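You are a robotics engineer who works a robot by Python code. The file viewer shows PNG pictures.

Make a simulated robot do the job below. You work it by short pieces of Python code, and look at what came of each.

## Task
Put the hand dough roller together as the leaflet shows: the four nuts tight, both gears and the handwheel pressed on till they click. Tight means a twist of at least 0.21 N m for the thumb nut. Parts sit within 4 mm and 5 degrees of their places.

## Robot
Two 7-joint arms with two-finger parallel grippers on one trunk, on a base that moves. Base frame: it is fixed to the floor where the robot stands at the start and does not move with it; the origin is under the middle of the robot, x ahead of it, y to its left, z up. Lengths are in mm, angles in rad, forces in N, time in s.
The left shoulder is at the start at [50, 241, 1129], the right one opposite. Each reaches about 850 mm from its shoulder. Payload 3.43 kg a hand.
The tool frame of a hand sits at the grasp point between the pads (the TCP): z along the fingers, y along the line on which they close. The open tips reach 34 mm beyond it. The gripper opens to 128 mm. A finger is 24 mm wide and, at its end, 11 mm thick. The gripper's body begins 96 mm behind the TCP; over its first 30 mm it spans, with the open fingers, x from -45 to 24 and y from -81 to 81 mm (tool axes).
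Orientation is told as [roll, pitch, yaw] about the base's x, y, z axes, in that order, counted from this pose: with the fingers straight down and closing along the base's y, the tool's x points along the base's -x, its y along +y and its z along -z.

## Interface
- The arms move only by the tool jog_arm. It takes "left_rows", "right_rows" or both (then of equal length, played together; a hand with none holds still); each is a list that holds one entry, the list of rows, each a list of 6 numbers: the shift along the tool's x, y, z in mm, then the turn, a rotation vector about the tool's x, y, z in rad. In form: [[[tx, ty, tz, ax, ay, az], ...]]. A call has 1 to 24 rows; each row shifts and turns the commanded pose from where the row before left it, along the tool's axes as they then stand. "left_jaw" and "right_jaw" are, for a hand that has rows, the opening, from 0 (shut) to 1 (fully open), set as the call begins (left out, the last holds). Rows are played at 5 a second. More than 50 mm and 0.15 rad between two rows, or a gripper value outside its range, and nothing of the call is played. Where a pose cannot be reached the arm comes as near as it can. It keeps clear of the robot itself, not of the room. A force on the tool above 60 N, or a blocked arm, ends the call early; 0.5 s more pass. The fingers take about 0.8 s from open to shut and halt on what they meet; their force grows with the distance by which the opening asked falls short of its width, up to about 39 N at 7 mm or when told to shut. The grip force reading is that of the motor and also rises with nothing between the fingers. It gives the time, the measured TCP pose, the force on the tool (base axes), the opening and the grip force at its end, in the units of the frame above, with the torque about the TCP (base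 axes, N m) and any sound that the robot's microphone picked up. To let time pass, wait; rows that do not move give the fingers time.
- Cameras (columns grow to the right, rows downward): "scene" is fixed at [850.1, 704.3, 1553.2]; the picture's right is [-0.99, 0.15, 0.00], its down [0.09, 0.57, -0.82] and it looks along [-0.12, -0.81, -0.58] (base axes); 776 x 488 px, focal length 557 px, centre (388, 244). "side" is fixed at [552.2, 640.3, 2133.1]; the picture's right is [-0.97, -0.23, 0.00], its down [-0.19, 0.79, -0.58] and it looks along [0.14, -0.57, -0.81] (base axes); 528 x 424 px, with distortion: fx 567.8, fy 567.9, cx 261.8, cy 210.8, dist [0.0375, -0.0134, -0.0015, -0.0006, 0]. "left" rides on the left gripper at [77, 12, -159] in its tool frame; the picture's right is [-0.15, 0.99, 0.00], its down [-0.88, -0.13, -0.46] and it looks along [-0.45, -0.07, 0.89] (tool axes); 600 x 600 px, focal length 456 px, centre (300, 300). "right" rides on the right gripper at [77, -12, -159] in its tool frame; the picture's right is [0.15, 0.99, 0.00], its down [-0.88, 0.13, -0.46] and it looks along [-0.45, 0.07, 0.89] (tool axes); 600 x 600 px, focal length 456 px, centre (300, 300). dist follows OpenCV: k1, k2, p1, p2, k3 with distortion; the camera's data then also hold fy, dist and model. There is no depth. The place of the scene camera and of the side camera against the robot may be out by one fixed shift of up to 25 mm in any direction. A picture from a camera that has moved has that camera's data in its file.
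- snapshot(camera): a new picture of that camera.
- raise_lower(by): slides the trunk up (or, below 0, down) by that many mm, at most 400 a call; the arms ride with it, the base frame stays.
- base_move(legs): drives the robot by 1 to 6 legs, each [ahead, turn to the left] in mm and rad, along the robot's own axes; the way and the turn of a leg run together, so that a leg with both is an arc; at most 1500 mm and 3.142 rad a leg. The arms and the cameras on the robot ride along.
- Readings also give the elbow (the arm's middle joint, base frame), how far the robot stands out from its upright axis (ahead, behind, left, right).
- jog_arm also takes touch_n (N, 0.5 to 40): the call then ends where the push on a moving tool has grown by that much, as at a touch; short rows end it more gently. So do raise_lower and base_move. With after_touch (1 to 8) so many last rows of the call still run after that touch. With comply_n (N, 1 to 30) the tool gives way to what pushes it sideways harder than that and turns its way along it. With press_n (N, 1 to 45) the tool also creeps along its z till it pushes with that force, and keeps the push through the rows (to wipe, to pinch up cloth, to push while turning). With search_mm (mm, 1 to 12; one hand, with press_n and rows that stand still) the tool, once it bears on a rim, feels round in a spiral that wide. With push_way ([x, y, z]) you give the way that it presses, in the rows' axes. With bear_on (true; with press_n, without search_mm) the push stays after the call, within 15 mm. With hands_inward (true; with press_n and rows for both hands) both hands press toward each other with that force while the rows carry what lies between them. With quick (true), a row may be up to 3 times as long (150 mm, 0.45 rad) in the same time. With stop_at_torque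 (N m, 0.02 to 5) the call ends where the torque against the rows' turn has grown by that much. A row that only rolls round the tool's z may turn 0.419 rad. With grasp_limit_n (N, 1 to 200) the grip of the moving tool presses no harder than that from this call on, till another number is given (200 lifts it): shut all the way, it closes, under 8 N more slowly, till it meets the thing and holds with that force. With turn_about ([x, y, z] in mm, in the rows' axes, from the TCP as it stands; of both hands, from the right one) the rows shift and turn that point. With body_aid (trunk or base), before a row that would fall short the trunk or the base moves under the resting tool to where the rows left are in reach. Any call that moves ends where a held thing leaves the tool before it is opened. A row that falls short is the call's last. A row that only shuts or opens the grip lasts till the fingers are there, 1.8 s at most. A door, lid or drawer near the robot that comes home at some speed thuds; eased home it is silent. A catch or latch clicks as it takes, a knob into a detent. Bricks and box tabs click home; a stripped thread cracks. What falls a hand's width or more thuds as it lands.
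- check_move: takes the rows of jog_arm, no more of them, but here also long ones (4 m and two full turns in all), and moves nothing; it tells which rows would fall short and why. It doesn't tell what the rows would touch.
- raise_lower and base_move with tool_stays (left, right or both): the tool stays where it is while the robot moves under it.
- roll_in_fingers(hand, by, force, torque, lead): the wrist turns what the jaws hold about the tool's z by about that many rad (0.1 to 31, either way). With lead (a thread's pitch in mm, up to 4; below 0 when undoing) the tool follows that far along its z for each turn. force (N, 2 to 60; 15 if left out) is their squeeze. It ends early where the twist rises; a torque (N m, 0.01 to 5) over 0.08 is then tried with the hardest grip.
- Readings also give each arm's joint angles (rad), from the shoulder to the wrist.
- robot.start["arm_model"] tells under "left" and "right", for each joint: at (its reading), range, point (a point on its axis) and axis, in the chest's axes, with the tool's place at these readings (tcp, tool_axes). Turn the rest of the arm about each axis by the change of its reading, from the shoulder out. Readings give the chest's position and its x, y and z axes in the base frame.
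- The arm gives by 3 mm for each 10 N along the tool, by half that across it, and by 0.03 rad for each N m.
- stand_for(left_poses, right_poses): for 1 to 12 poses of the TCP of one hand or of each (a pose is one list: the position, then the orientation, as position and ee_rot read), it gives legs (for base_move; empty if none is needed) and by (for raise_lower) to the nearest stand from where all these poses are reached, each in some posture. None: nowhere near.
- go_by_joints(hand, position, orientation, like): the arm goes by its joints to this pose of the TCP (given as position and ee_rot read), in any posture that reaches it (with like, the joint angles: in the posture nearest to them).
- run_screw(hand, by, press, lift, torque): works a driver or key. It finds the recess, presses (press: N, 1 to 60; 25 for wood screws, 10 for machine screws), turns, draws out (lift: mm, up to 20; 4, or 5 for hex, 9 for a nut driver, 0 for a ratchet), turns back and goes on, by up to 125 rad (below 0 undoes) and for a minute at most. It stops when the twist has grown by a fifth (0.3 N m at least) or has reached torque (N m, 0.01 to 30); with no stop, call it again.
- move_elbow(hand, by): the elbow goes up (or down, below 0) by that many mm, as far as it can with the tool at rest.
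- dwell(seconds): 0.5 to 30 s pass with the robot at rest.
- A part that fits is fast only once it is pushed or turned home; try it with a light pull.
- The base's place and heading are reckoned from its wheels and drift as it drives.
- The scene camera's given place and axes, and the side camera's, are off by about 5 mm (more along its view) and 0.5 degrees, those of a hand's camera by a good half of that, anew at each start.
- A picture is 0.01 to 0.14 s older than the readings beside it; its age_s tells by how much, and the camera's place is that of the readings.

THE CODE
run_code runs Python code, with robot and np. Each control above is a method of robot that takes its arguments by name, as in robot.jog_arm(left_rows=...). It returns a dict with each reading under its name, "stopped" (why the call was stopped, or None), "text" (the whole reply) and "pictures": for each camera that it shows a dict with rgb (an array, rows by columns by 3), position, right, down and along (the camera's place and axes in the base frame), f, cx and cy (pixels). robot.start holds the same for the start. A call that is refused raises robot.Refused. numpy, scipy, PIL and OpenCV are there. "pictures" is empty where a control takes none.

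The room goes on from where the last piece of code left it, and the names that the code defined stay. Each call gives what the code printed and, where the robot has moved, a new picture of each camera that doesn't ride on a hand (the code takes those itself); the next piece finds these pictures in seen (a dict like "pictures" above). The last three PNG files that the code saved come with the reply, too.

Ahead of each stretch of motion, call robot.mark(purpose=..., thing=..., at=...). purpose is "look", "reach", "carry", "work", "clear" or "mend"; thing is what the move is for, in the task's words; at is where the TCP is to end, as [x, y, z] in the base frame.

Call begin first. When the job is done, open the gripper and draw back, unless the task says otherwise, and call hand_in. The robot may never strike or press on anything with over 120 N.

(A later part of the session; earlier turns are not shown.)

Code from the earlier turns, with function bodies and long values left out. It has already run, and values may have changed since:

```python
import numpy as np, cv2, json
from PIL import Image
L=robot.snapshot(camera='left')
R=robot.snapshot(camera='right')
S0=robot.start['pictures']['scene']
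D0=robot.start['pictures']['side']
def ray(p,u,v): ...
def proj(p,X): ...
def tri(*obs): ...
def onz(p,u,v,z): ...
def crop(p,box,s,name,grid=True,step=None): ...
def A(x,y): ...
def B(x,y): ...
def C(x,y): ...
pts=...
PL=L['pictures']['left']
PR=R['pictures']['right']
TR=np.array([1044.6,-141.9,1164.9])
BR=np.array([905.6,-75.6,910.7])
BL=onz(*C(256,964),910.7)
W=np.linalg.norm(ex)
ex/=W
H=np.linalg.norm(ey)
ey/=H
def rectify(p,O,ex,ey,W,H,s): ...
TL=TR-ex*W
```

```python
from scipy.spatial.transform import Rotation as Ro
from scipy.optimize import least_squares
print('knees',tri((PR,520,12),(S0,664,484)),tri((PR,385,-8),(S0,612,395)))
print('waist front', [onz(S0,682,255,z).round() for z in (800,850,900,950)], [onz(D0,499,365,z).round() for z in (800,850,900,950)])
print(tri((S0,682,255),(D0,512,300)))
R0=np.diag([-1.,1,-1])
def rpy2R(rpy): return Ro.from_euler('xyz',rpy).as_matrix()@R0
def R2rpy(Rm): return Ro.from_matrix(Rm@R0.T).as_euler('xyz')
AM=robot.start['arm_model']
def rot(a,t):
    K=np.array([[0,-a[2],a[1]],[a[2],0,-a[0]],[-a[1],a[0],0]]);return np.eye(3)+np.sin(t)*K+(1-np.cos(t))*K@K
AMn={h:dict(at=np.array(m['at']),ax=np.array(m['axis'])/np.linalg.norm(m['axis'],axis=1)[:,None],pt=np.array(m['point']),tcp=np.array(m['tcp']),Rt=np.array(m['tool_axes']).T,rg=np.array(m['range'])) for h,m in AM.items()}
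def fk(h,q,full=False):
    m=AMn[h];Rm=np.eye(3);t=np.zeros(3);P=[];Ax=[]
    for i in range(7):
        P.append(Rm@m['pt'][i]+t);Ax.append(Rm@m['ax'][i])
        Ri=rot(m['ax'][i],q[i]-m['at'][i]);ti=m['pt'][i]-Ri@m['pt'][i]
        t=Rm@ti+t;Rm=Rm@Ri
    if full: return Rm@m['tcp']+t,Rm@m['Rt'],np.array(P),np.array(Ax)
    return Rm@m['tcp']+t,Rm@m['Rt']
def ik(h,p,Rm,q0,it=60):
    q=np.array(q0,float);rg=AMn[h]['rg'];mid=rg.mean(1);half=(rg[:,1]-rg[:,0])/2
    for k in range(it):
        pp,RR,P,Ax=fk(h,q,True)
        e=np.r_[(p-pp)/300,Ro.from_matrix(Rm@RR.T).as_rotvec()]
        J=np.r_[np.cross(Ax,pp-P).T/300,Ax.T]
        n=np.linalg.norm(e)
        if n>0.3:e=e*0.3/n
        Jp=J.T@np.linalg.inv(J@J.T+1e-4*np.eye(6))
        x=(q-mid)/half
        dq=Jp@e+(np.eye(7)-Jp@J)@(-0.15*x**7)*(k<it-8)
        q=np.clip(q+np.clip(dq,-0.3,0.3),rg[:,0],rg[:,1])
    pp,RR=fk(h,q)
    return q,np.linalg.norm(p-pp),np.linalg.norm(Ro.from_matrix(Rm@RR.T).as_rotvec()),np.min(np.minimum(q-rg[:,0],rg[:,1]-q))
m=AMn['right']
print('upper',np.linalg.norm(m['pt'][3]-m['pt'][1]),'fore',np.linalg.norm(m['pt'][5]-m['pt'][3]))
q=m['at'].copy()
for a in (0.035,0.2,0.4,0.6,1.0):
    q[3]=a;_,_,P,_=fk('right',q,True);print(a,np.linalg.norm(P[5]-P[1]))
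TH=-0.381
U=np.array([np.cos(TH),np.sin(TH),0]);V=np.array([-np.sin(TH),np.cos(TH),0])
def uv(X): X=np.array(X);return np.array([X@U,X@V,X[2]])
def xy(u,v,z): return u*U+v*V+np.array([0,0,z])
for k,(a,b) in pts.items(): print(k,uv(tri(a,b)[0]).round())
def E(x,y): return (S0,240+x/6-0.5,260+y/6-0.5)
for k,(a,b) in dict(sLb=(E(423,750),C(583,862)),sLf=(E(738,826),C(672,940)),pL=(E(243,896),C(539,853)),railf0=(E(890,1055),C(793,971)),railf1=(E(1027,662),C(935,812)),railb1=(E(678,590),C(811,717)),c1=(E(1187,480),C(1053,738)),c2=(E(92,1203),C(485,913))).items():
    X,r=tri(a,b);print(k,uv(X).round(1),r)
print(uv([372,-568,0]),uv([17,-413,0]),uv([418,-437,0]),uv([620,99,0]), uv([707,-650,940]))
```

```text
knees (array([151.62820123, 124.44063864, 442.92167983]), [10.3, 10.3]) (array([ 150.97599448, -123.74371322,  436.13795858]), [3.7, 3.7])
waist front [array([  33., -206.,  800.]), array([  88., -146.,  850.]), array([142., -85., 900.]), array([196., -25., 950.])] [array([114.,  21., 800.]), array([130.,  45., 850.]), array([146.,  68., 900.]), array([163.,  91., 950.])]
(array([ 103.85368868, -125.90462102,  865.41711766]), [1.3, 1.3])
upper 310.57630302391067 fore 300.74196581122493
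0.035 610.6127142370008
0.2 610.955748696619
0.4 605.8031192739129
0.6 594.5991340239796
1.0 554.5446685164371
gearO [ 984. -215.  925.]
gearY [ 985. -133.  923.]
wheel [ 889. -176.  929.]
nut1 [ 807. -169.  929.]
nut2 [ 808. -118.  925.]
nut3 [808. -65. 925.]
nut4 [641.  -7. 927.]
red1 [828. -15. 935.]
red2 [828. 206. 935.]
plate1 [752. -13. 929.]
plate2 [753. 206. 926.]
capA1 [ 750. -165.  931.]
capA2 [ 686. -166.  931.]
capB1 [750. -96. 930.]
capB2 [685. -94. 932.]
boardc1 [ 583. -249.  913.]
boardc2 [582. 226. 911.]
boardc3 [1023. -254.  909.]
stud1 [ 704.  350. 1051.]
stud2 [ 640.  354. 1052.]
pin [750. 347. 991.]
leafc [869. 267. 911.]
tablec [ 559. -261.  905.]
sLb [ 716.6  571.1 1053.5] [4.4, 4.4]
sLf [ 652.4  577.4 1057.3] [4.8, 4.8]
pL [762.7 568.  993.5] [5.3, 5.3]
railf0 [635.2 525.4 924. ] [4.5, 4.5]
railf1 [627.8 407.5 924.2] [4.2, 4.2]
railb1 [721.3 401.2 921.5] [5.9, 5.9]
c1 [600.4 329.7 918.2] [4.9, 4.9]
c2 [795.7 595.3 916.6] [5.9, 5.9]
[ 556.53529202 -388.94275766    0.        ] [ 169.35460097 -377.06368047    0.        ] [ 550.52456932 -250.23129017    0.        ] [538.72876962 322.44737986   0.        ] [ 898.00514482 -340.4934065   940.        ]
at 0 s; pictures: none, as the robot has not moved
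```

```python
for p_ in [(555,0),(480,180),(410,345)]:
    print('left counter foot',uv(onz(PL,*p_,0)).round(),uv(onz(PL,*p_,100)).round())
for p_ in [(0,345),(97,423)]:
    print('table left edge',uv(onz(D0,*p_,905)).round())
print('wood',[uv(onz(D0,0,398,z)).round() for z in (900,1000,1100)])
print('shelf',[uv(onz(D0,180,20,z)).round() for z in (1200,1300,1400,1500)])
def Rt(yaw,tilt=0):
    # yaw in the table frame; tilt about the closing axis (positive: fingers lean toward tool -x, i.e. forward at yaw 0)
    return Ro.from_euler('z',TH+yaw).as_matrix()@Ro.from_euler('y',-tilt).as_matrix()@R0
hp=np.pi/2
T={'tray':((635,115,920),hp,0),'tray2':((635,115,920),-hp,0),'brass':((612,-60,925),0,0),'black1':((612,-190,925),0,0),'blue2':((690,-215,950),0.5,0),'blue1':((935,-90,950),0,0),
'steel':((975,85,940),hp,0),'steel2':((975,85,940),-hp,0),'gearO':((984,-215,925),-0.5,0.5),'nut1':((807,-169,928),-0.4,0),'cap':((718,-165,930),0,0),'plate':((752,96,928),hp,0),'plate2':((752,96,928),-hp,0),
'Rwall':((672,352,960),0,0),'Lwall':((684,574,960),0,0),'LwallHi':((684,574,1100),0,0),'Lnut':((717,571,1050),0.8,0),'Lnut2':((717,571,1050),-0.5,0),'mid':((678,463,960),hp,0),'mid2':((678,463,960),-hp,0),
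'gearOn':((670,310,965),hp,1.05),'gearOn2':((670,230,965),hp,1.05)}
def evalstand(cu,cv,hd,z=1130,h='right',T=T):
    c=xy(cu,cv,z);Rb=Ro.from_euler('z',TH+hd).as_matrix();out={}
    for k,(p,yw,tl) in T.items():
        pc=Rb.T@(xy(*p)-c);Rc=Rb.T@Rt(yw,tl)
        best=None
        for q0 in (AMn[h]['at'],):
            q,e,er,mg=ik(h,pc,Rc,q0)
            _,_,P,_=fk(h,q,True)
        out[k]=(int(e),round(er,2),round(mg,2),int(np.linalg.norm(P[5]-P[1])),q.round(1).tolist())
    return out
for st in [(245,300,0.55),(235,280,0.38)]:
    print(st)
    for k,v in evalstand(*st).items(): print('  ',k,v)
```

```text
left counter foot [  0. 806.  -0.] [ 22. 763. 100.]
left counter foot [456. 806.   0.] [444. 763. 100.]
left counter foot [1046.  801.    0.] [990. 758. 100.]
table left edge [1050.  726.  905.]
table left edge [749. 724. 905.]
wood [array([958., 805., 900.]), array([ 903.,  804., 1000.]), array([ 847.,  804., 1100.])]
shelf [array([1196., -129., 1200.]), array([1097.,  -30., 1300.]), array([ 998.,   70., 1400.]), array([ 900.,  169., 1500.])]
(245, 300, 0.55)
   tray (3, np.float64(0.01), np.float64(0.0), 226, [-0.7, 1.3, 0.9, 2.5, 1.6, -1.9, -0.3])
   tray2 (5, np.float64(0.01), np.float64(0.0), 226, [0.3, 2.2, -0.5, 2.5, 1.9, -1.1, 2.7])
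   brass (0, np.float64(0.0), np.float64(0.0), 270, [-1.1, 0.7, 1.6, 2.4, 1.5, -2.0, 0.5])
   black1 (0, np.float64(0.0), np.float64(0.0), 369, [-1.2, 0.7, 1.7, 2.0, 1.4, -2.0, -0.0])
   blue2 (1, np.float64(0.01), np.float64(0.0), 438, [-1.1, 0.9, 1.7, 1.7, 1.3, -2.0, -0.5])
   blue1 (0, np.float64(0.0), np.float64(0.51), 565, [-0.6, 1.9, 0.3, 0.9, 2.0, -1.5, 0.0])
   steel (0, np.float64(0.0), np.float64(0.16), 564, [-1.0, 2.2, 0.5, 0.9, 2.2, -1.4, -1.3])
   steel2 (0, np.float64(0.0), np.float64(0.17), 564, [-1.0, 2.2, 0.5, 0.9, 2.2, -1.4, 1.9])
   gearO (0, np.float64(0.0), np.float64(0.65), 548, [0.1, 1.3, 0.3, 1.0, 0.9, -1.4, 0.4])
   nut1 (0, np.float64(0.0), np.float64(0.08), 489, [-0.8, 1.2, 1.2, 1.4, 1.3, -1.9, 0.4])
   cap (0, np.float64(0.0), np.float64(0.0), 418, [-1.0, 1.0, 1.5, 1.8, 1.3, -2.0, 0.1])
   plate (0, np.float64(0.0), np.float64(0.23), 340, [-0.5, 1.5, 0.7, 2.1, 1.6, -1.8, -0.6])
   plate2 (0, np.float64(0.0), np.float64(0.42), 340, [0.1, 2.0, -0.3, 2.1, 1.9, -1.2, 2.5])
   Rwall (0, np.float64(0.0), np.float64(0.12), 353, [-0.9, 2.4, 0.9, 2.0, 2.0, -1.2, 1.7])
   Lwall (179, np.float64(0.43), np.float64(0.0), 495, [-1.2, 2.6, 1.2, 1.4, 2.0, -1.4, 1.7])
   LwallHi (188, np.float64(0.46), np.float64(0.0), 524, [-1.0, 2.6, 1.4, 1.2, 2.1, -1.6, 1.6])
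   Lnut (183, np.float64(0.43), np.float64(0.0), 526, [-1.1, 2.6, 1.3, 1.2, 2.1, -1.6, 0.7])
   Lnut2 (183, np.float64(0.43), np.float64(0.0), 526, [-1.1, 2.6, 1.3, 1.2, 2.1, -1.6, 2.0])
   mid (49, np.float64(0.14), np.float64(0.0), 434, [-1.2, 2.6, 1.3, 1.7, 1.9, -1.4, 0.1])
   mid2 (61, np.float64(0.14), np.float64(0.0), 428, [-0.9, 2.6, 1.0, 1.7, 2.1, -1.2, 3.0])
   gearOn (0, np.float64(0.0), np.float64(0.12), 261, [-0.4, 1.0, 0.5, 2.4, 1.7, -1.1, -0.6])
   gearOn2 (0, np.float64(0.0), np.float64(0.18), 277, [-0.5, 0.7, 0.8, 2.3, 1.9, -1.4, -0.8])
(235, 280, 0.38)
   tray (0, np.float64(0.0), np.float64(0.15), 268, [-0.5, 2.0, 0.4, 2.4, 1.8, -1.3, -0.3])
   tray2 (0, np.float64(0.0), np.float64(0.15), 268, [-0.3, 2.3, 0.1, 2.4, 2.0, -1.0, 2.8])
   brass (0, np.float64(0.0), np.float64(0.05), 277, [-0.9, 1.1, 1.2, 2.3, 1.5, -2.0, 0.7])
   black1 (0, np.float64(0.0), np.float64(0.0), 359, [-1.0, 0.9, 1.4, 2.0, 1.4, -2.0, 0.2])
   blue2 (0, np.float64(0.0), np.float64(0.01), 434, [-0.9, 1.2, 1.3, 1.7, 1.4, -2.0, -0.4])
   blue1 (0, np.float64(0.0), np.float64(0.05), 590, [-1.1, 2.3, 0.6, 0.7, 2.3, -1.5, -0.0])
   steel (76, np.float64(0.14), np.float64(0.0), 601, [-1.2, 2.6, 0.7, 0.5, 2.3, -1.5, -1.4])
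   steel2 (76, np.float64(0.14), np.float64(0.0), 601, [-1.2, 2.6, 0.7, 0.5, 2.3, -1.5, 1.8])
   gearO (0, np.float64(0.0), np.float64(0.23), 565, [-0.9, 2.1, 0.3, 0.9, 2.0, -0.8, 0.6])
   nut1 (0, np.float64(0.0), np.float64(0.55), 500, [-0.1, 1.8, -0.0, 1.4, 1.8, -1.5, 0.6])
   cap (0, np.float64(0.0), np.float64(0.1), 423, [-0.8, 1.3, 1.1, 1.7, 1.4, -1.9, 0.3])
   plate (0, np.float64(0.0), np.float64(0.46), 383, [-0.6, 2.1, 0.5, 1.9, 1.9, -1.2, -0.6])
   plate2 (0, np.float64(0.0), np.float64(0.36), 383, [-0.5, 2.2, 0.3, 1.9, 2.0, -1.1, 2.5])
   Rwall (30, np.float64(0.1), np.float64(0.0), 413, [-1.1, 2.6, 1.2, 1.8, 1.9, -1.4, 1.6])
   Lwall (282, np.float64(0.64), np.float64(0.0), 507, [-1.2, 2.6, 1.2, 1.3, 2.0, -1.3, 1.6])
   LwallHi (288, np.float64(0.66), np.float64(0.0), 534, [-1.0, 2.6, 1.4, 1.1, 2.2, -1.6, 1.5])
   Lnut (290, np.float64(0.65), np.float64(0.0), 536, [-1.1, 2.6, 1.3, 1.1, 2.1, -1.5, 0.7])
   Lnut2 (289, np.float64(0.65), np.float64(0.0), 536, [-1.1, 2.6, 1.3, 1.1, 2.1, -1.5, 2.0])
   mid (154, np.float64(0.39), np.float64(0.0), 470, [-1.2, 2.6, 1.3, 1.5, 2.0, -1.4, 0.0])
   mid2 (151, np.float64(0.3), np.float64(0.0), 466, [-1.1, 2.6, 1.1, 1.5, 2.1, -1.3, 3.0])
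   gearOn (0, np.float64(0.0), np.float64(0.21), 304, [-0.9, 1.9, 0.7, 2.2, 2.5, -0.3, -1.0])
   gearOn2 (0, np.float64(0.0), np.float64(0.29), 306, [-0.2, 1.2, 0.2, 2.2, 2.0, -0.9, -0.8])
at 0 s; pictures: none, as the robot has not moved
```

```python
def evalstand(cu,cv,hd,z=1130,h='right',T=T,seeds=None):
    c=xy(cu,cv,z);Rb=Ro.from_euler('z',TH+hd).as_matrix();out={}
    for k,(p,yw,tl) in T.items():
        pc=Rb.T@(xy(*p)-c);Rc=Rb.T@Rt(yw,tl)
        res=[]
        for q0 in seeds:
            q,e,er,mg=ik(h,pc,Rc,q0)
            _,_,P,_=fk(h,q,True)
            res.append((e+300*er-20*mg,f"e{e:.0f} r{er:.2f} m{mg:.2f} d{np.linalg.norm(P[5]-P[1]):.0f} elb{P[3].round().astype(int).tolist()} {q.round(1).tolist()}"))
        print('  ',k,min(res)[1])
sR=[[2.0,0.4,-1.45,1.3,2.0,-1.6,s] for s in (-1.5,1.5)]
print(fk('right',sR[0]))
for st in [(245,300,0.55),(235,330,0.7)]:
    print(st);evalstand(*st,seeds=sR)
```

```text
(array([507.49056959, -43.86478087,  17.94291272]), array([[ 0.81131099, -0.57649223,  0.09714572],
       [-0.57195363, -0.74828983,  0.33605565],
       [-0.12104058, -0.32821031, -0.93682112]]))
(245, 300, 0.55)
   tray e4 r0.01 m0.00 d227 elb[1, -548, 2] [1.6, 1.8, -1.5, 2.5, 1.7, -1.6, -0.3]
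   tray2 e4 r0.01 m0.00 d227 elb[1, -548, 4] [1.6, 1.8, -1.4, 2.5, 1.7, -1.6, 2.9]
   brass e0 r0.00 m0.12 d270 elb[-172, -454, 42] [1.4, 2.5, -1.4, 2.4, 1.7, -1.5, 0.5]
   black1 e0 r0.00 m0.04 d370 elb[-188, -436, 42] [1.4, 2.5, -1.5, 2.0, 1.7, -1.5, -0.0]
   blue2 e0 r0.00 m0.28 d438 elb[-128, -489, 59] [1.3, 2.3, -1.3, 1.7, 1.8, -1.5, -0.5]
   blue1 e0 r0.00 m0.31 d565 elb[128, -541, 18] [1.8, 1.4, -1.7, 0.9, 1.5, -1.7, 0.1]
   steel e0 r0.00 m0.38 d564 elb[217, -502, 27] [1.7, 1.1, -1.7, 0.9, 1.6, -1.6, -1.2]
   steel2 e0 r0.00 m0.38 d564 elb[216, -502, 27] [1.8, 1.1, -1.7, 0.9, 1.6, -1.6, 2.0]
   gearO e0 r0.00 m0.86 d549 elb[60, -552, -1] [1.6, 1.6, -1.6, 1.0, 1.3, -1.1, 0.5]
   nut1 e0 r0.00 m0.38 d490 elb[-25, -542, 17] [1.4, 1.9, -1.4, 1.4, 1.6, -1.6, 0.5]
   cap e0 r0.00 m0.38 d419 elb[-107, -506, 44] [1.3, 2.2, -1.4, 1.8, 1.7, -1.5, 0.1]
   plate e0 r0.00 m0.34 d341 elb[49, -552, 3] [1.5, 1.6, -1.4, 2.1, 1.6, -1.7, -0.6]
   plate2 e0 r0.00 m0.33 d341 elb[49, -552, 0] [1.7, 1.6, -1.6, 2.1, 1.6, -1.7, 2.6]
   Rwall e0 r0.00 m0.47 d353 elb[266, -452, 73] [1.9, 0.8, -1.7, 2.0, 1.8, -1.5, 1.8]
   Lwall e0 r0.00 m0.47 d532 elb[352, -247, 72] [1.8, 0.1, -1.7, 1.2, 1.9, -1.5, 1.6]
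   LwallHi e0 r0.00 m0.26 d567 elb[325, -218, 143] [2.1, -0.0, -1.7, 0.9, 2.1, -1.7, 1.5]
   Lnut e0 r0.00 m0.32 d565 elb[339, -231, 113] [2.0, 0.0, -1.7, 0.9, 2.0, -1.7, 0.6]
   Lnut2 e0 r0.00 m0.32 d565 elb[339, -232, 113] [2.0, 0.0, -1.7, 0.9, 2.0, -1.7, 1.9]
   mid e0 r0.00 m0.51 d438 elb[326, -359, 82] [1.9, 0.5, -1.8, 1.7, 1.8, -1.5, 0.2]
   mid2 e0 r0.00 m0.06 d438 elb[332, -362, 49] [1.7, 0.5, -1.6, 1.7, 1.7, -1.6, -2.9]
   gearOn e0 r0.00 m0.12 d261 elb[12, -549, 4] [1.4, 1.8, -1.6, 2.4, 2.2, -0.5, -0.9]
   gearOn2 e0 r0.00 m0.18 d278 elb[-73, -525, -27] [1.7, 2.0, -1.9, 2.3, 2.3, -0.8, -1.1]
(235, 330, 0.7)
   tray e10 r0.03 m0.00 d227 elb[-124, -495, 42] [1.4, 2.2, -1.3, 2.5, 1.7, -1.5, -0.6]
   tray2 e11 r0.03 m0.00 d227 elb[-124, -493, 52] [1.3, 2.3, -1.3, 2.5, 1.7, -1.5, 2.6]
   brass e41 r0.14 m0.00 d299 elb[-199, -427, -5] [1.6, 2.6, -1.5, 2.3, 1.6, -1.7, 0.2]
   black1 e52 r0.13 m0.00 d409 elb[-199, -427, 8] [1.5, 2.6, -1.5, 1.8, 1.6, -1.6, -0.2]
   blue2 e0 r0.00 m0.13 d475 elb[-166, -458, 53] [1.3, 2.4, -1.4, 1.5, 1.7, -1.6, -0.7]
   blue1 e0 r0.00 m0.25 d576 elb[67, -551, 5] [1.5, 1.6, -1.3, 0.8, 1.4, -1.8, -0.1]
   steel e0 r0.00 m0.34 d556 elb[136, -539, 16] [1.8, 1.3, -1.7, 1.0, 1.6, -1.7, -1.2]
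   steel2 e0 r0.00 m0.34 d556 elb[136, -539, 16] [1.8, 1.3, -1.7, 1.0, 1.6, -1.7, 1.9]
   gearO e0 r0.00 m0.79 d568 elb[8, -549, -12] [1.8, 1.8, -1.7, 0.9, 1.3, -1.2, 0.3]
   nut1 e0 r0.00 m0.45 d514 elb[-79, -521, 35] [1.3, 2.1, -1.4, 1.3, 1.7, -1.6, 0.3]
   cap e0 r0.00 m0.19 d450 elb[-154, -470, 50] [1.3, 2.4, -1.5, 1.6, 1.7, -1.5, -0.1]
   plate e0 r0.00 m0.40 d335 elb[-55, -531, 35] [1.3, 2.0, -1.3, 2.1, 1.7, -1.6, -0.7]
   plate2 e0 r0.00 m0.40 d335 elb[-55, -532, 26] [1.4, 2.0, -1.3, 2.1, 1.7, -1.6, 2.4]
   Rwall e0 r0.00 m0.29 d307 elb[185, -517, 48] [1.9, 1.2, -1.7, 2.2, 1.8, -1.6, 1.8]
   Lwall e0 r0.00 m0.47 d476 elb[331, -351, 73] [1.8, 0.4, -1.7, 1.5, 1.8, -1.5, 1.7]
   LwallHi e0 r0.00 m0.29 d514 elb[306, -326, 154] [2.1, 0.3, -1.8, 1.3, 2.1, -1.7, 1.6]
   Lnut e0 r0.00 m0.35 d512 elb[317, -342, 124] [2.0, 0.4, -1.8, 1.3, 2.0, -1.7, 0.8]
   Lnut2 e0 r0.00 m0.36 d512 elb[316, -341, 125] [2.0, 0.4, -1.8, 1.3, 2.0, -1.6, 2.1]
   mid e0 r0.00 m0.48 d385 elb[274, -444, 74] [1.9, 0.8, -1.8, 1.9, 1.8, -1.5, 0.2]
   mid2 e0 r0.00 m0.12 d385 elb[279, -446, 46] [1.8, 0.8, -1.6, 1.9, 1.7, -1.6, -2.9]
   gearOn e0 r0.00 m0.11 d256 elb[-107, -508, -29] [1.7, 2.2, -1.9, 2.4, 2.2, -0.8, -1.0]
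   gearOn2 e0 r0.00 m0.16 d289 elb[-160, -463, -56] [1.8, 2.4, -1.8, 2.3, 2.3, -1.1, -1.2]
at 0 s; pictures: none, as the robot has not moved
```

```python
crop(PR,(60,170,460,450),3.3,'a.png')
crop(PL,(0,290,460,460),3,'b.png')
```

```text
at 0 s; pictures: a.png, b.png
```

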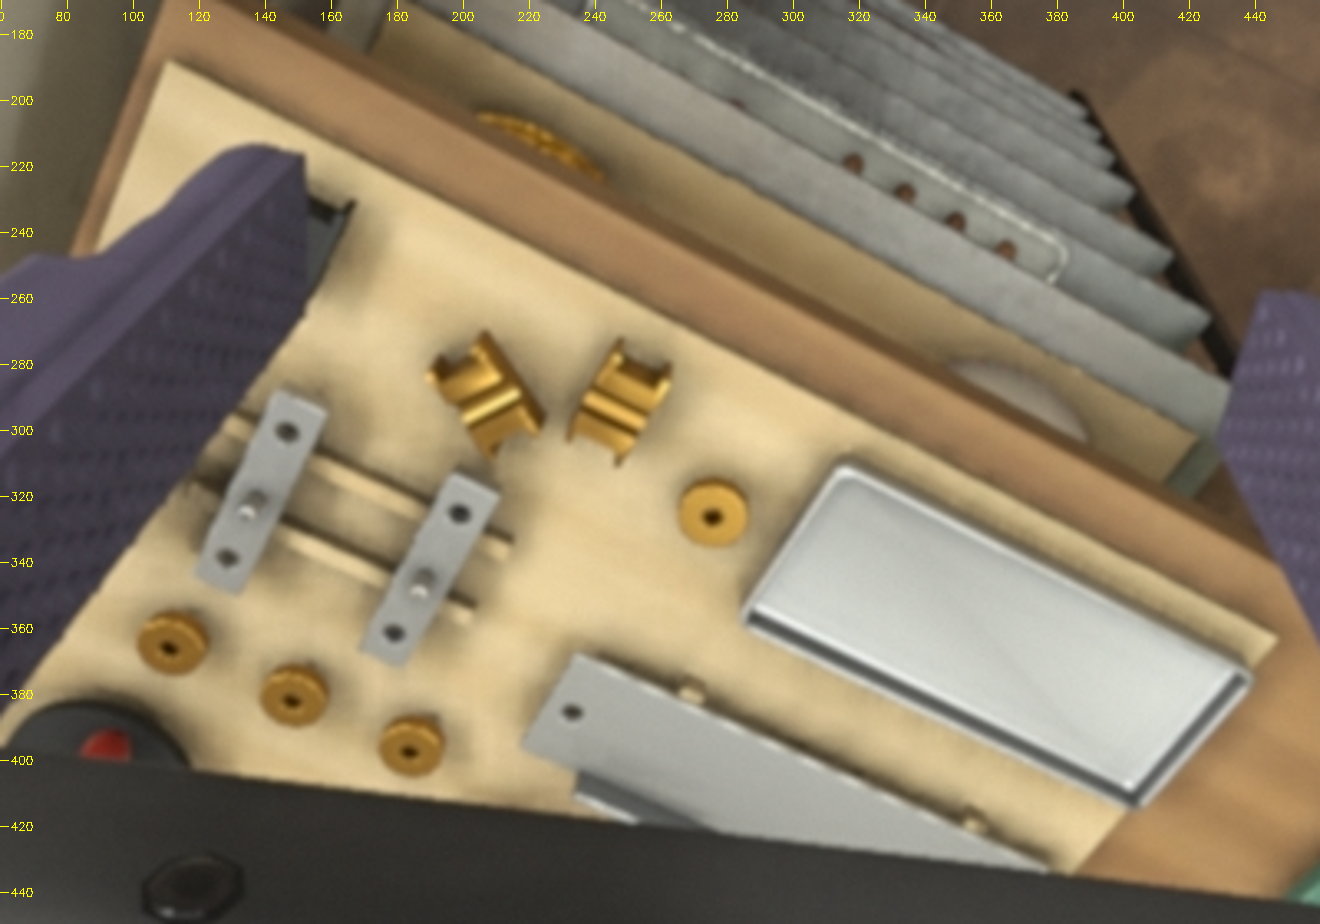

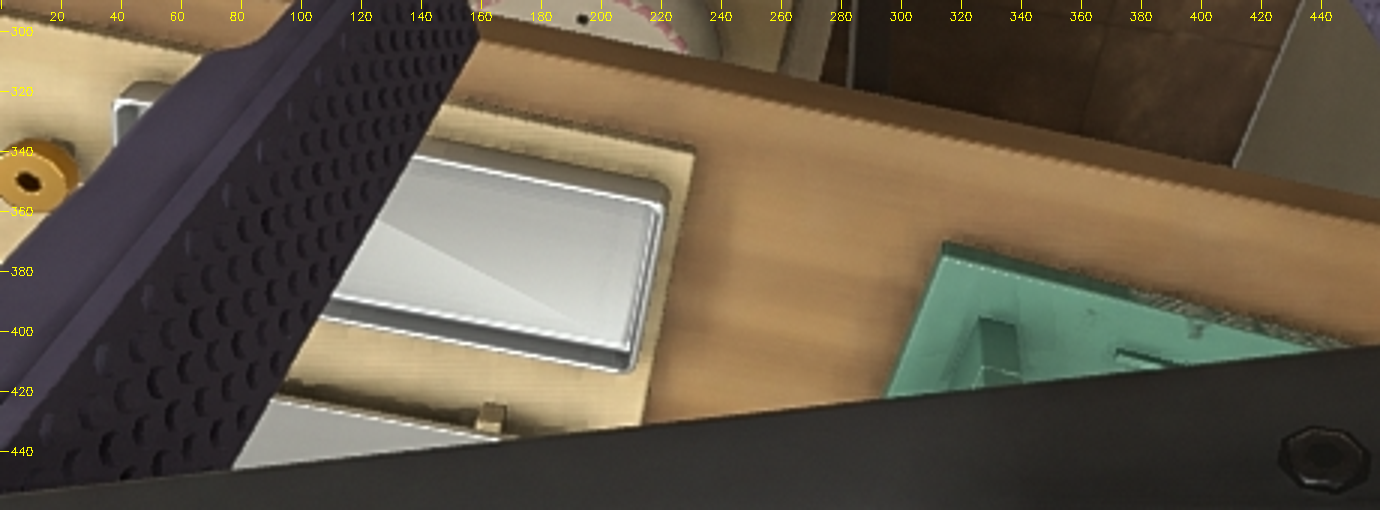

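```python
PICS={'S0':dict(S0,cam='scene',ep=0),'D0':dict(D0,cam='side',ep=0),'L0':dict(PL,cam='left',ep=0),'R0':dict(PR,cam='right',ep=0)}
OBS=[]
def ob(name,pic,u,v,s=0.6): OBS.append((name,pic,float(u),float(v),s))
for k,(a,b) in pts.items():
    ob(k,'S0',a[1],a[2]);ob(k,'D0',b[1],b[2])
for k,(a,b) in dict(sLb=(E(423,750),C(583,862)),sLf=(E(738,826),C(672,940)),pL=(E(243,896),C(539,853)),fc1=(E(1187,480),C(1053,738)),fc2=(E(92,1203),C(485,913))).items():
    ob(k,'S0',a[1],a[2],0.8);ob(k,'D0',b[1],b[2],0.8)
def cr(box,s): return lambda x,y:(box[0]+x/s-0.5,box[1]+y/s-0.5)
f=cr((60,170),3.3)
for k,p_ in dict(nut1=(170,648),nut2=(292,700),nut3=(409,751),nut4=(712,516),plate1=(572,712),capA1=(228,558),capA2=(287,432),capB1=(394,633),capB2=(459,513),boardc1=(168,60),boardc2=(1278,638)).items(): ob(k,'R0',*f(*p_))
ob('tablec','R0',113,161,1.5)
f=cr((0,290),3)
for k,p_ in dict(nut4=(29,181),boardc2=(695,153),fc1=(942,256)).items(): ob(k,'L0',*f(*p_))
CAMS=['scene','side','left','right']
def corr(p,c,drift=None):
    Rc=np.array([p['right'],p['down'],p['along']]).T
    q=dict(p);pos=np.array(p['position'])+Rc@c[:3];Rn=Rc@Ro.from_rotvec(c[3:6]).as_matrix()
    if drift is not None:
        Rz=Ro.from_euler('z',drift[2]).as_matrix();pos=Rz@pos+np.array([drift[0],drift[1],0]);Rn=Rz@Rn
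    q.update(position=pos,right=Rn[:,0],down=Rn[:,1],along=Rn[:,2]);return q
CAL={c:np.zeros(6) for c in CAMS};PT={}
def ba0():
    names=sorted({o[0] for o in OBS});X0=[tri(*[(PICS[o[1]],o[2],o[3]) for o in OBS if o[0]==n])[0] for n in names]
    def res(x):
        cs={c:x[6*i:6*i+6] for i,c in enumerate(CAMS)};P=x[24:].reshape(-1,3);pc={k:corr(p,cs[p['cam']]) for k,p in PICS.items()}
        r=[(proj(pc[o[1]],P[names.index(o[0])])[0]+0.5-0.5-np.array(o[2:4]))/o[4] for o in OBS]
        for c in CAMS:
            r.append(cs[c]/(np.array([15]*3+[0.006]*3) if c in('scene','side') else np.array([2.5]*3+[0.004]*3)))
        return np.concatenate(r)
    s=least_squares(res,np.r_[np.zeros(24),np.ravel(X0)],x_scale='jac')
    for i,c in enumerate(CAMS): CAL[c]=s.x[6*i:6*i+6];print(c,CAL[c].round(4))
    for n,X in zip(names,s.x[24:].reshape(-1,3)): PT[n]=X
    print('rms',np.sqrt(np.mean(s.fun**2)))
ba0()
for k,X in PT.items(): print(k,uv(X).round(1))
```

```text
scene [ 6.03290e+00 -1.29576e+01  9.00350e+00 -1.60000e-03 -1.20000e-03
  9.00000e-04]
side [ 6.08870e+00 -2.75560e+00  1.01998e+01 -1.40000e-03  6.10000e-03
 -2.30000e-03]
left [ 2.3606e+00  7.3360e-01  9.2200e-02 -8.0000e-04  3.2000e-03 -1.1000e-03]
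right [-1.4757e+00 -9.1140e-01 -2.2850e-01  2.0000e-04 -4.2000e-03 -6.0000e-04]
rms 0.3044363478592071
boardc1 [ 577.5 -259.7  915.8]
boardc2 [575.1 217.6 917.5]
boardc3 [1011.5 -256.7  916. ]
capA1 [ 741.5 -169.7  938. ]
capA2 [ 678.2 -170.1  937.8]
capB1 [ 741.9 -100.3  937.6]
capB2 [ 678.1 -100.7  937.7]
fc1 [594.7 317.9 922.8]
fc2 [787.4 583.  922.5]
gearO [ 972.8 -218.2  931.9]
gearY [ 973.7 -136.2  930.4]
leafc [858.6 258.8 919. ]
nut1 [ 798.4 -175.2  933. ]
nut2 [ 798.9 -123.   931.4]
nut3 [799.1 -70.6 931.4]
nut4 [633.9 -15.6 932.1]
pL [ 754.3  556.6 1000.6]
pin [741.2 338.  998.7]
plate1 [744.1 -21.  934.1]
plate2 [744.3 197.8 933.2]
red1 [818.8 -20.4 941.9]
red2 [818.4 198.7 942.9]
sLb [ 708.9  560.  1060.6]
sLf [ 645.6  565.5 1062.9]
stud1 [ 695.8  341.6 1058.6]
stud2 [ 633.   344.5 1058.2]
tablec [ 552.2 -269.5  908.2]
wheel [ 879.  -180.   935.6]
at 0 s; pictures: none, as the robot has not moved
```

```python
def legs_end(legs,s=(5.1,1.3,-0.002)):
    x,y,t=s;path=[]
    for a,b in legs:
        for i in range(20):
            x+=a/20*np.cos(t+b/40);y+=a/20*np.sin(t+b/40);t+=b/20;path.append((x,y,t))
    return np.array(path)
tg=np.r_[xy(222,288,0)[:2],TH+0.55]
s=least_squares(lambda x:(legs_end([[x[0],x[1]],[x[0],x[2]]])[-1]-tg)*[1,1,300],[200,0.8,-0.6]);print(s.x,s.fun)
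legs=[[round(s.x[0],1),round(s.x[1],3)],[round(s.x[0],1),round(s.x[2],3)]]
for x,y,t in legs_end(legs)[3::4]:
    Rz=Ro.from_euler('z',t).as_matrix();c=np.array([x,y,0])
    print([uv(c+Rz@np.array(p_))[:2].round().tolist() for p_ in ([206,-175,0],[100,-290,0],[-280,-200,0],[294,390,0])])
robot.mark(purpose='reach',thing='tray (drive to the work table)',at=list(xy(662,266,1273)))
r=robot.base_move(legs=legs);print(r['text'])
def snap(cam,name=None,save=None):
    p=robot.snapshot(camera=cam)['pictures'][cam]
    if name: PICS[name]=dict(p,cam=cam,ep=1)
    if save: Image.fromarray(p['rgb']).resize((1200,1200),Image.BICUBIC).save(save)
    return p
snap('left','L1','a.png');snap('right','R1','b.png');
```

```text
[185.79356849   0.99234149  -0.82134149] [-1.70530257e-13  8.52651283e-14  1.66533454e-13]
[[305.0, -14.0], [279.0, -168.0], [-88.0, -300.0], [71.0, 507.0]]
[[336.0, 63.0], [341.0, -94.0], [6.0, -295.0], [3.0, 528.0]]
[[350.0, 144.0], [386.0, -8.0], [98.0, -272.0], [-68.0, 534.0]]
[[349.0, 227.0], [414.0, 84.0], [183.0, -231.0], [-138.0, 527.0]]
[[331.0, 307.0], [423.0, 180.0], [259.0, -174.0], [-205.0, 506.0]]
[[366.0, 306.0], [435.0, 166.0], [216.0, -157.0], [-131.0, 589.0]]
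[[400.0, 299.0], [446.0, 149.0], [177.0, -134.0], [-44.0, 660.0]]
[[432.0, 286.0], [453.0, 131.0], [141.0, -104.0], [54.0, 715.0]]
[[462.0, 269.0], [458.0, 112.0], [112.0, -68.0], [159.0, 753.0]]
[[489.0, 246.0], [459.0, 93.0], [88.0, -29.0], [269.0, 774.0]]
clock: 5.4
left_position: [702.6, 362.2, 1190.9]
left_ee_rot: [0.001, 0.0, 0.209]
left_contact_force: [0.4, -0.1, 0.0]
left_moment: [0.02, 0.02, 0.0]
left_width: 127.9
left_grip_force: 0.1
left_joint angles: [2.161, 0.335, -1.45, 1.311, 2.066, -1.988, 1.119]
left_elbow: [522.9, 564.7, 1294.7]
right_position: [707.3, 18.9, 1273.2]
right_ee_rot: [0.0, -0.003, 0.207]
right_contact_force: [0.3, -0.1, 0.4]
right_moment: [-0.01, 0.0, -0.01]
right_width: 128.1
right_grip_force: 0.0
right_joint angles: [-0.284, 2.56, 0.897, 1.393, 2.508, -1.953, 0.63]
right_elbow: [514.2, -174.8, 1381.2]
trunk travel left (down, up): [-300.0, 101.0]
robot x, y, heading: [297.1, 185.0, 0.208]
stands out: [477.0, 280.0, 390.0, 473.0]
chest position: [298.5, 185.4, 1129.1]
chest axes: [[0.9783, 0.2071, 0.0], [-0.2071, 0.9783, 0.0001], [0.0, -0.0001, 1.0]]
at 5 s; pictures: scene, side, a.png, b.png
```

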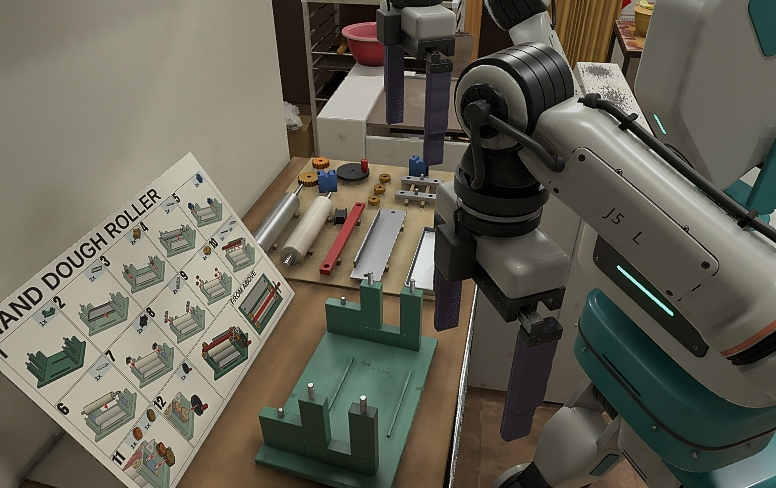

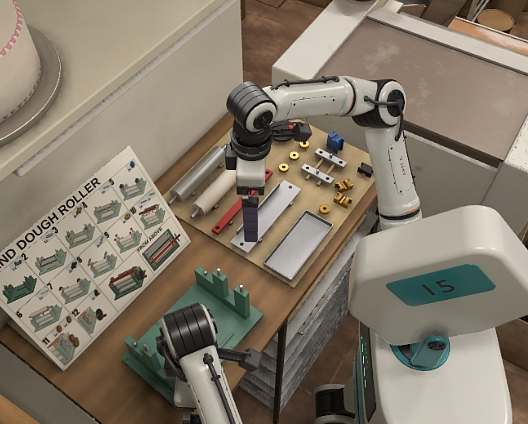

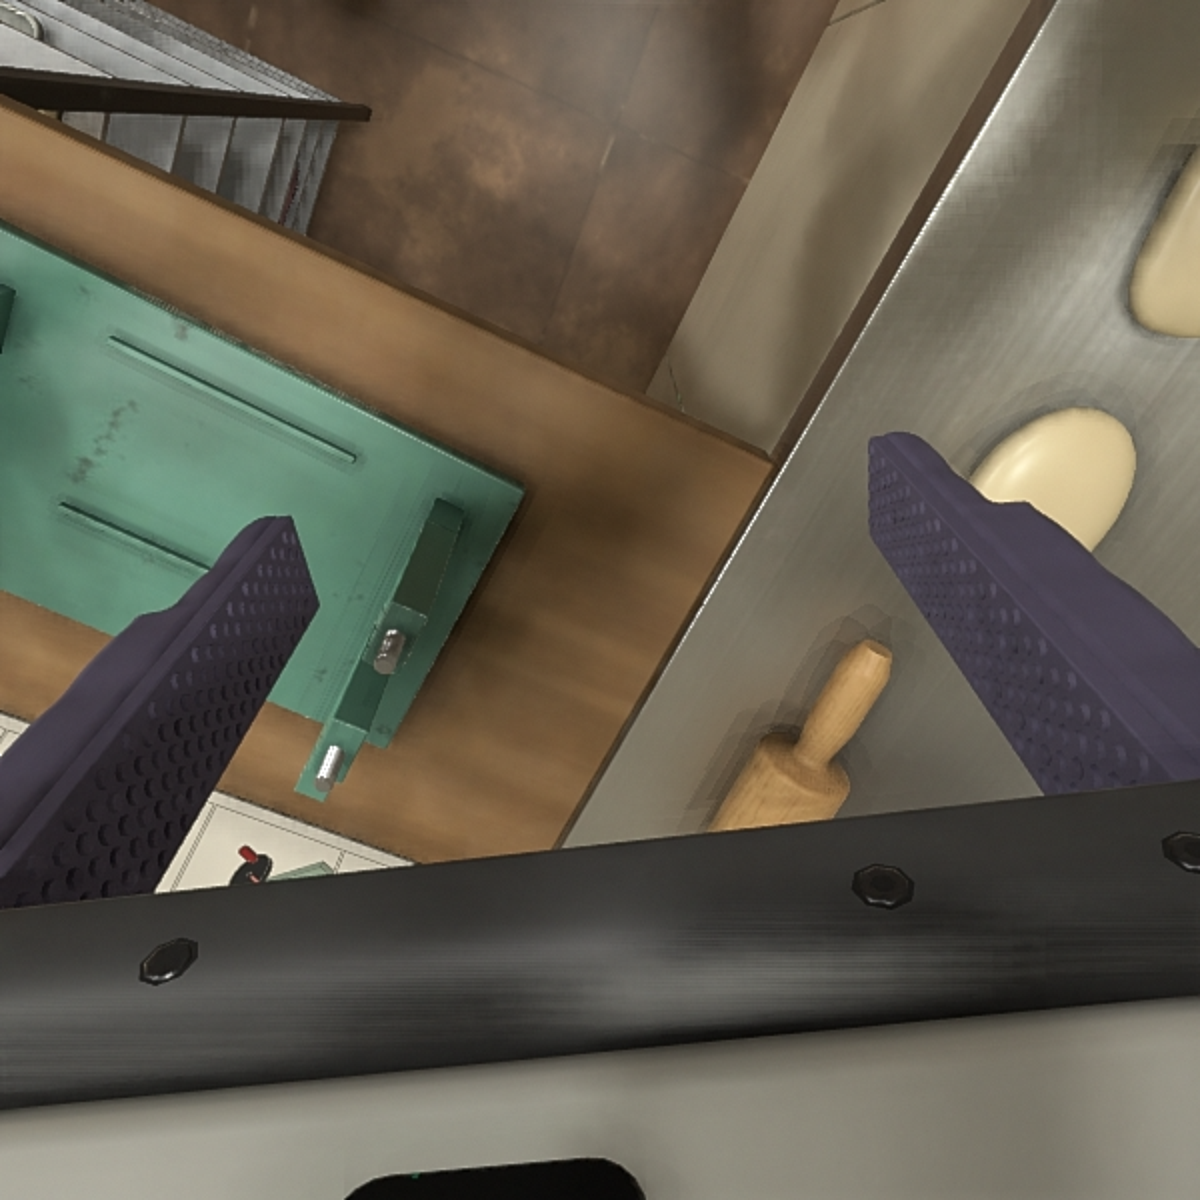

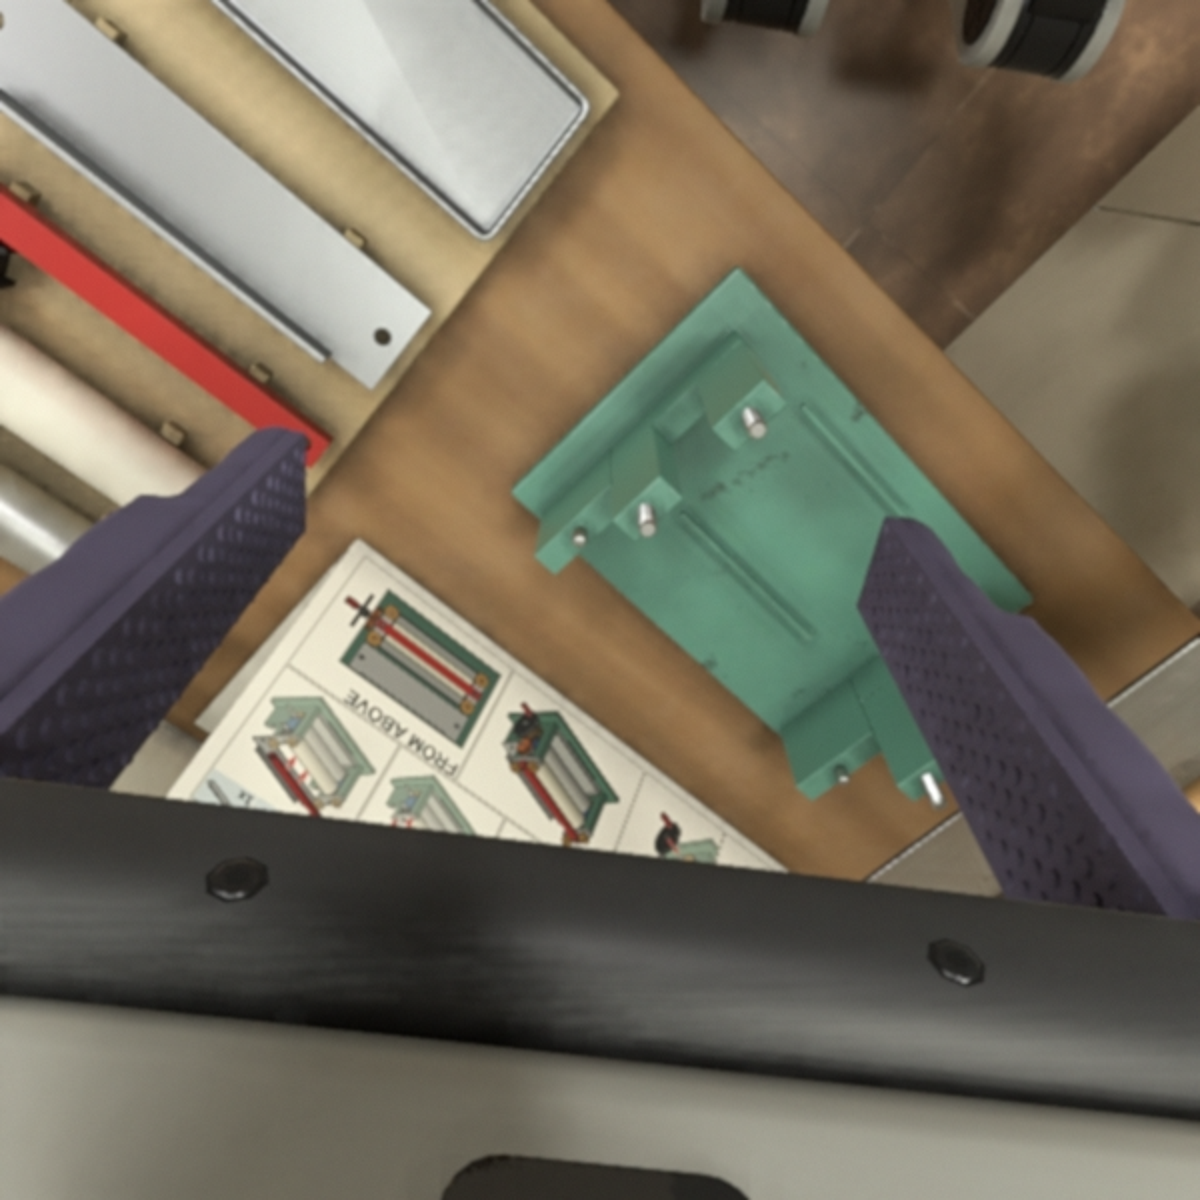

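```python
crop(PICS['R1'],(240,120,530,420),4.5,'a.png')
crop(PICS['L1'],(0,130,280,420),4.5,'b.png')
crop(PICS['R1'],(0,0,320,290),4,'c.png')
```

```text
at 5 s; pictures: a.png, b.png, c.png
```

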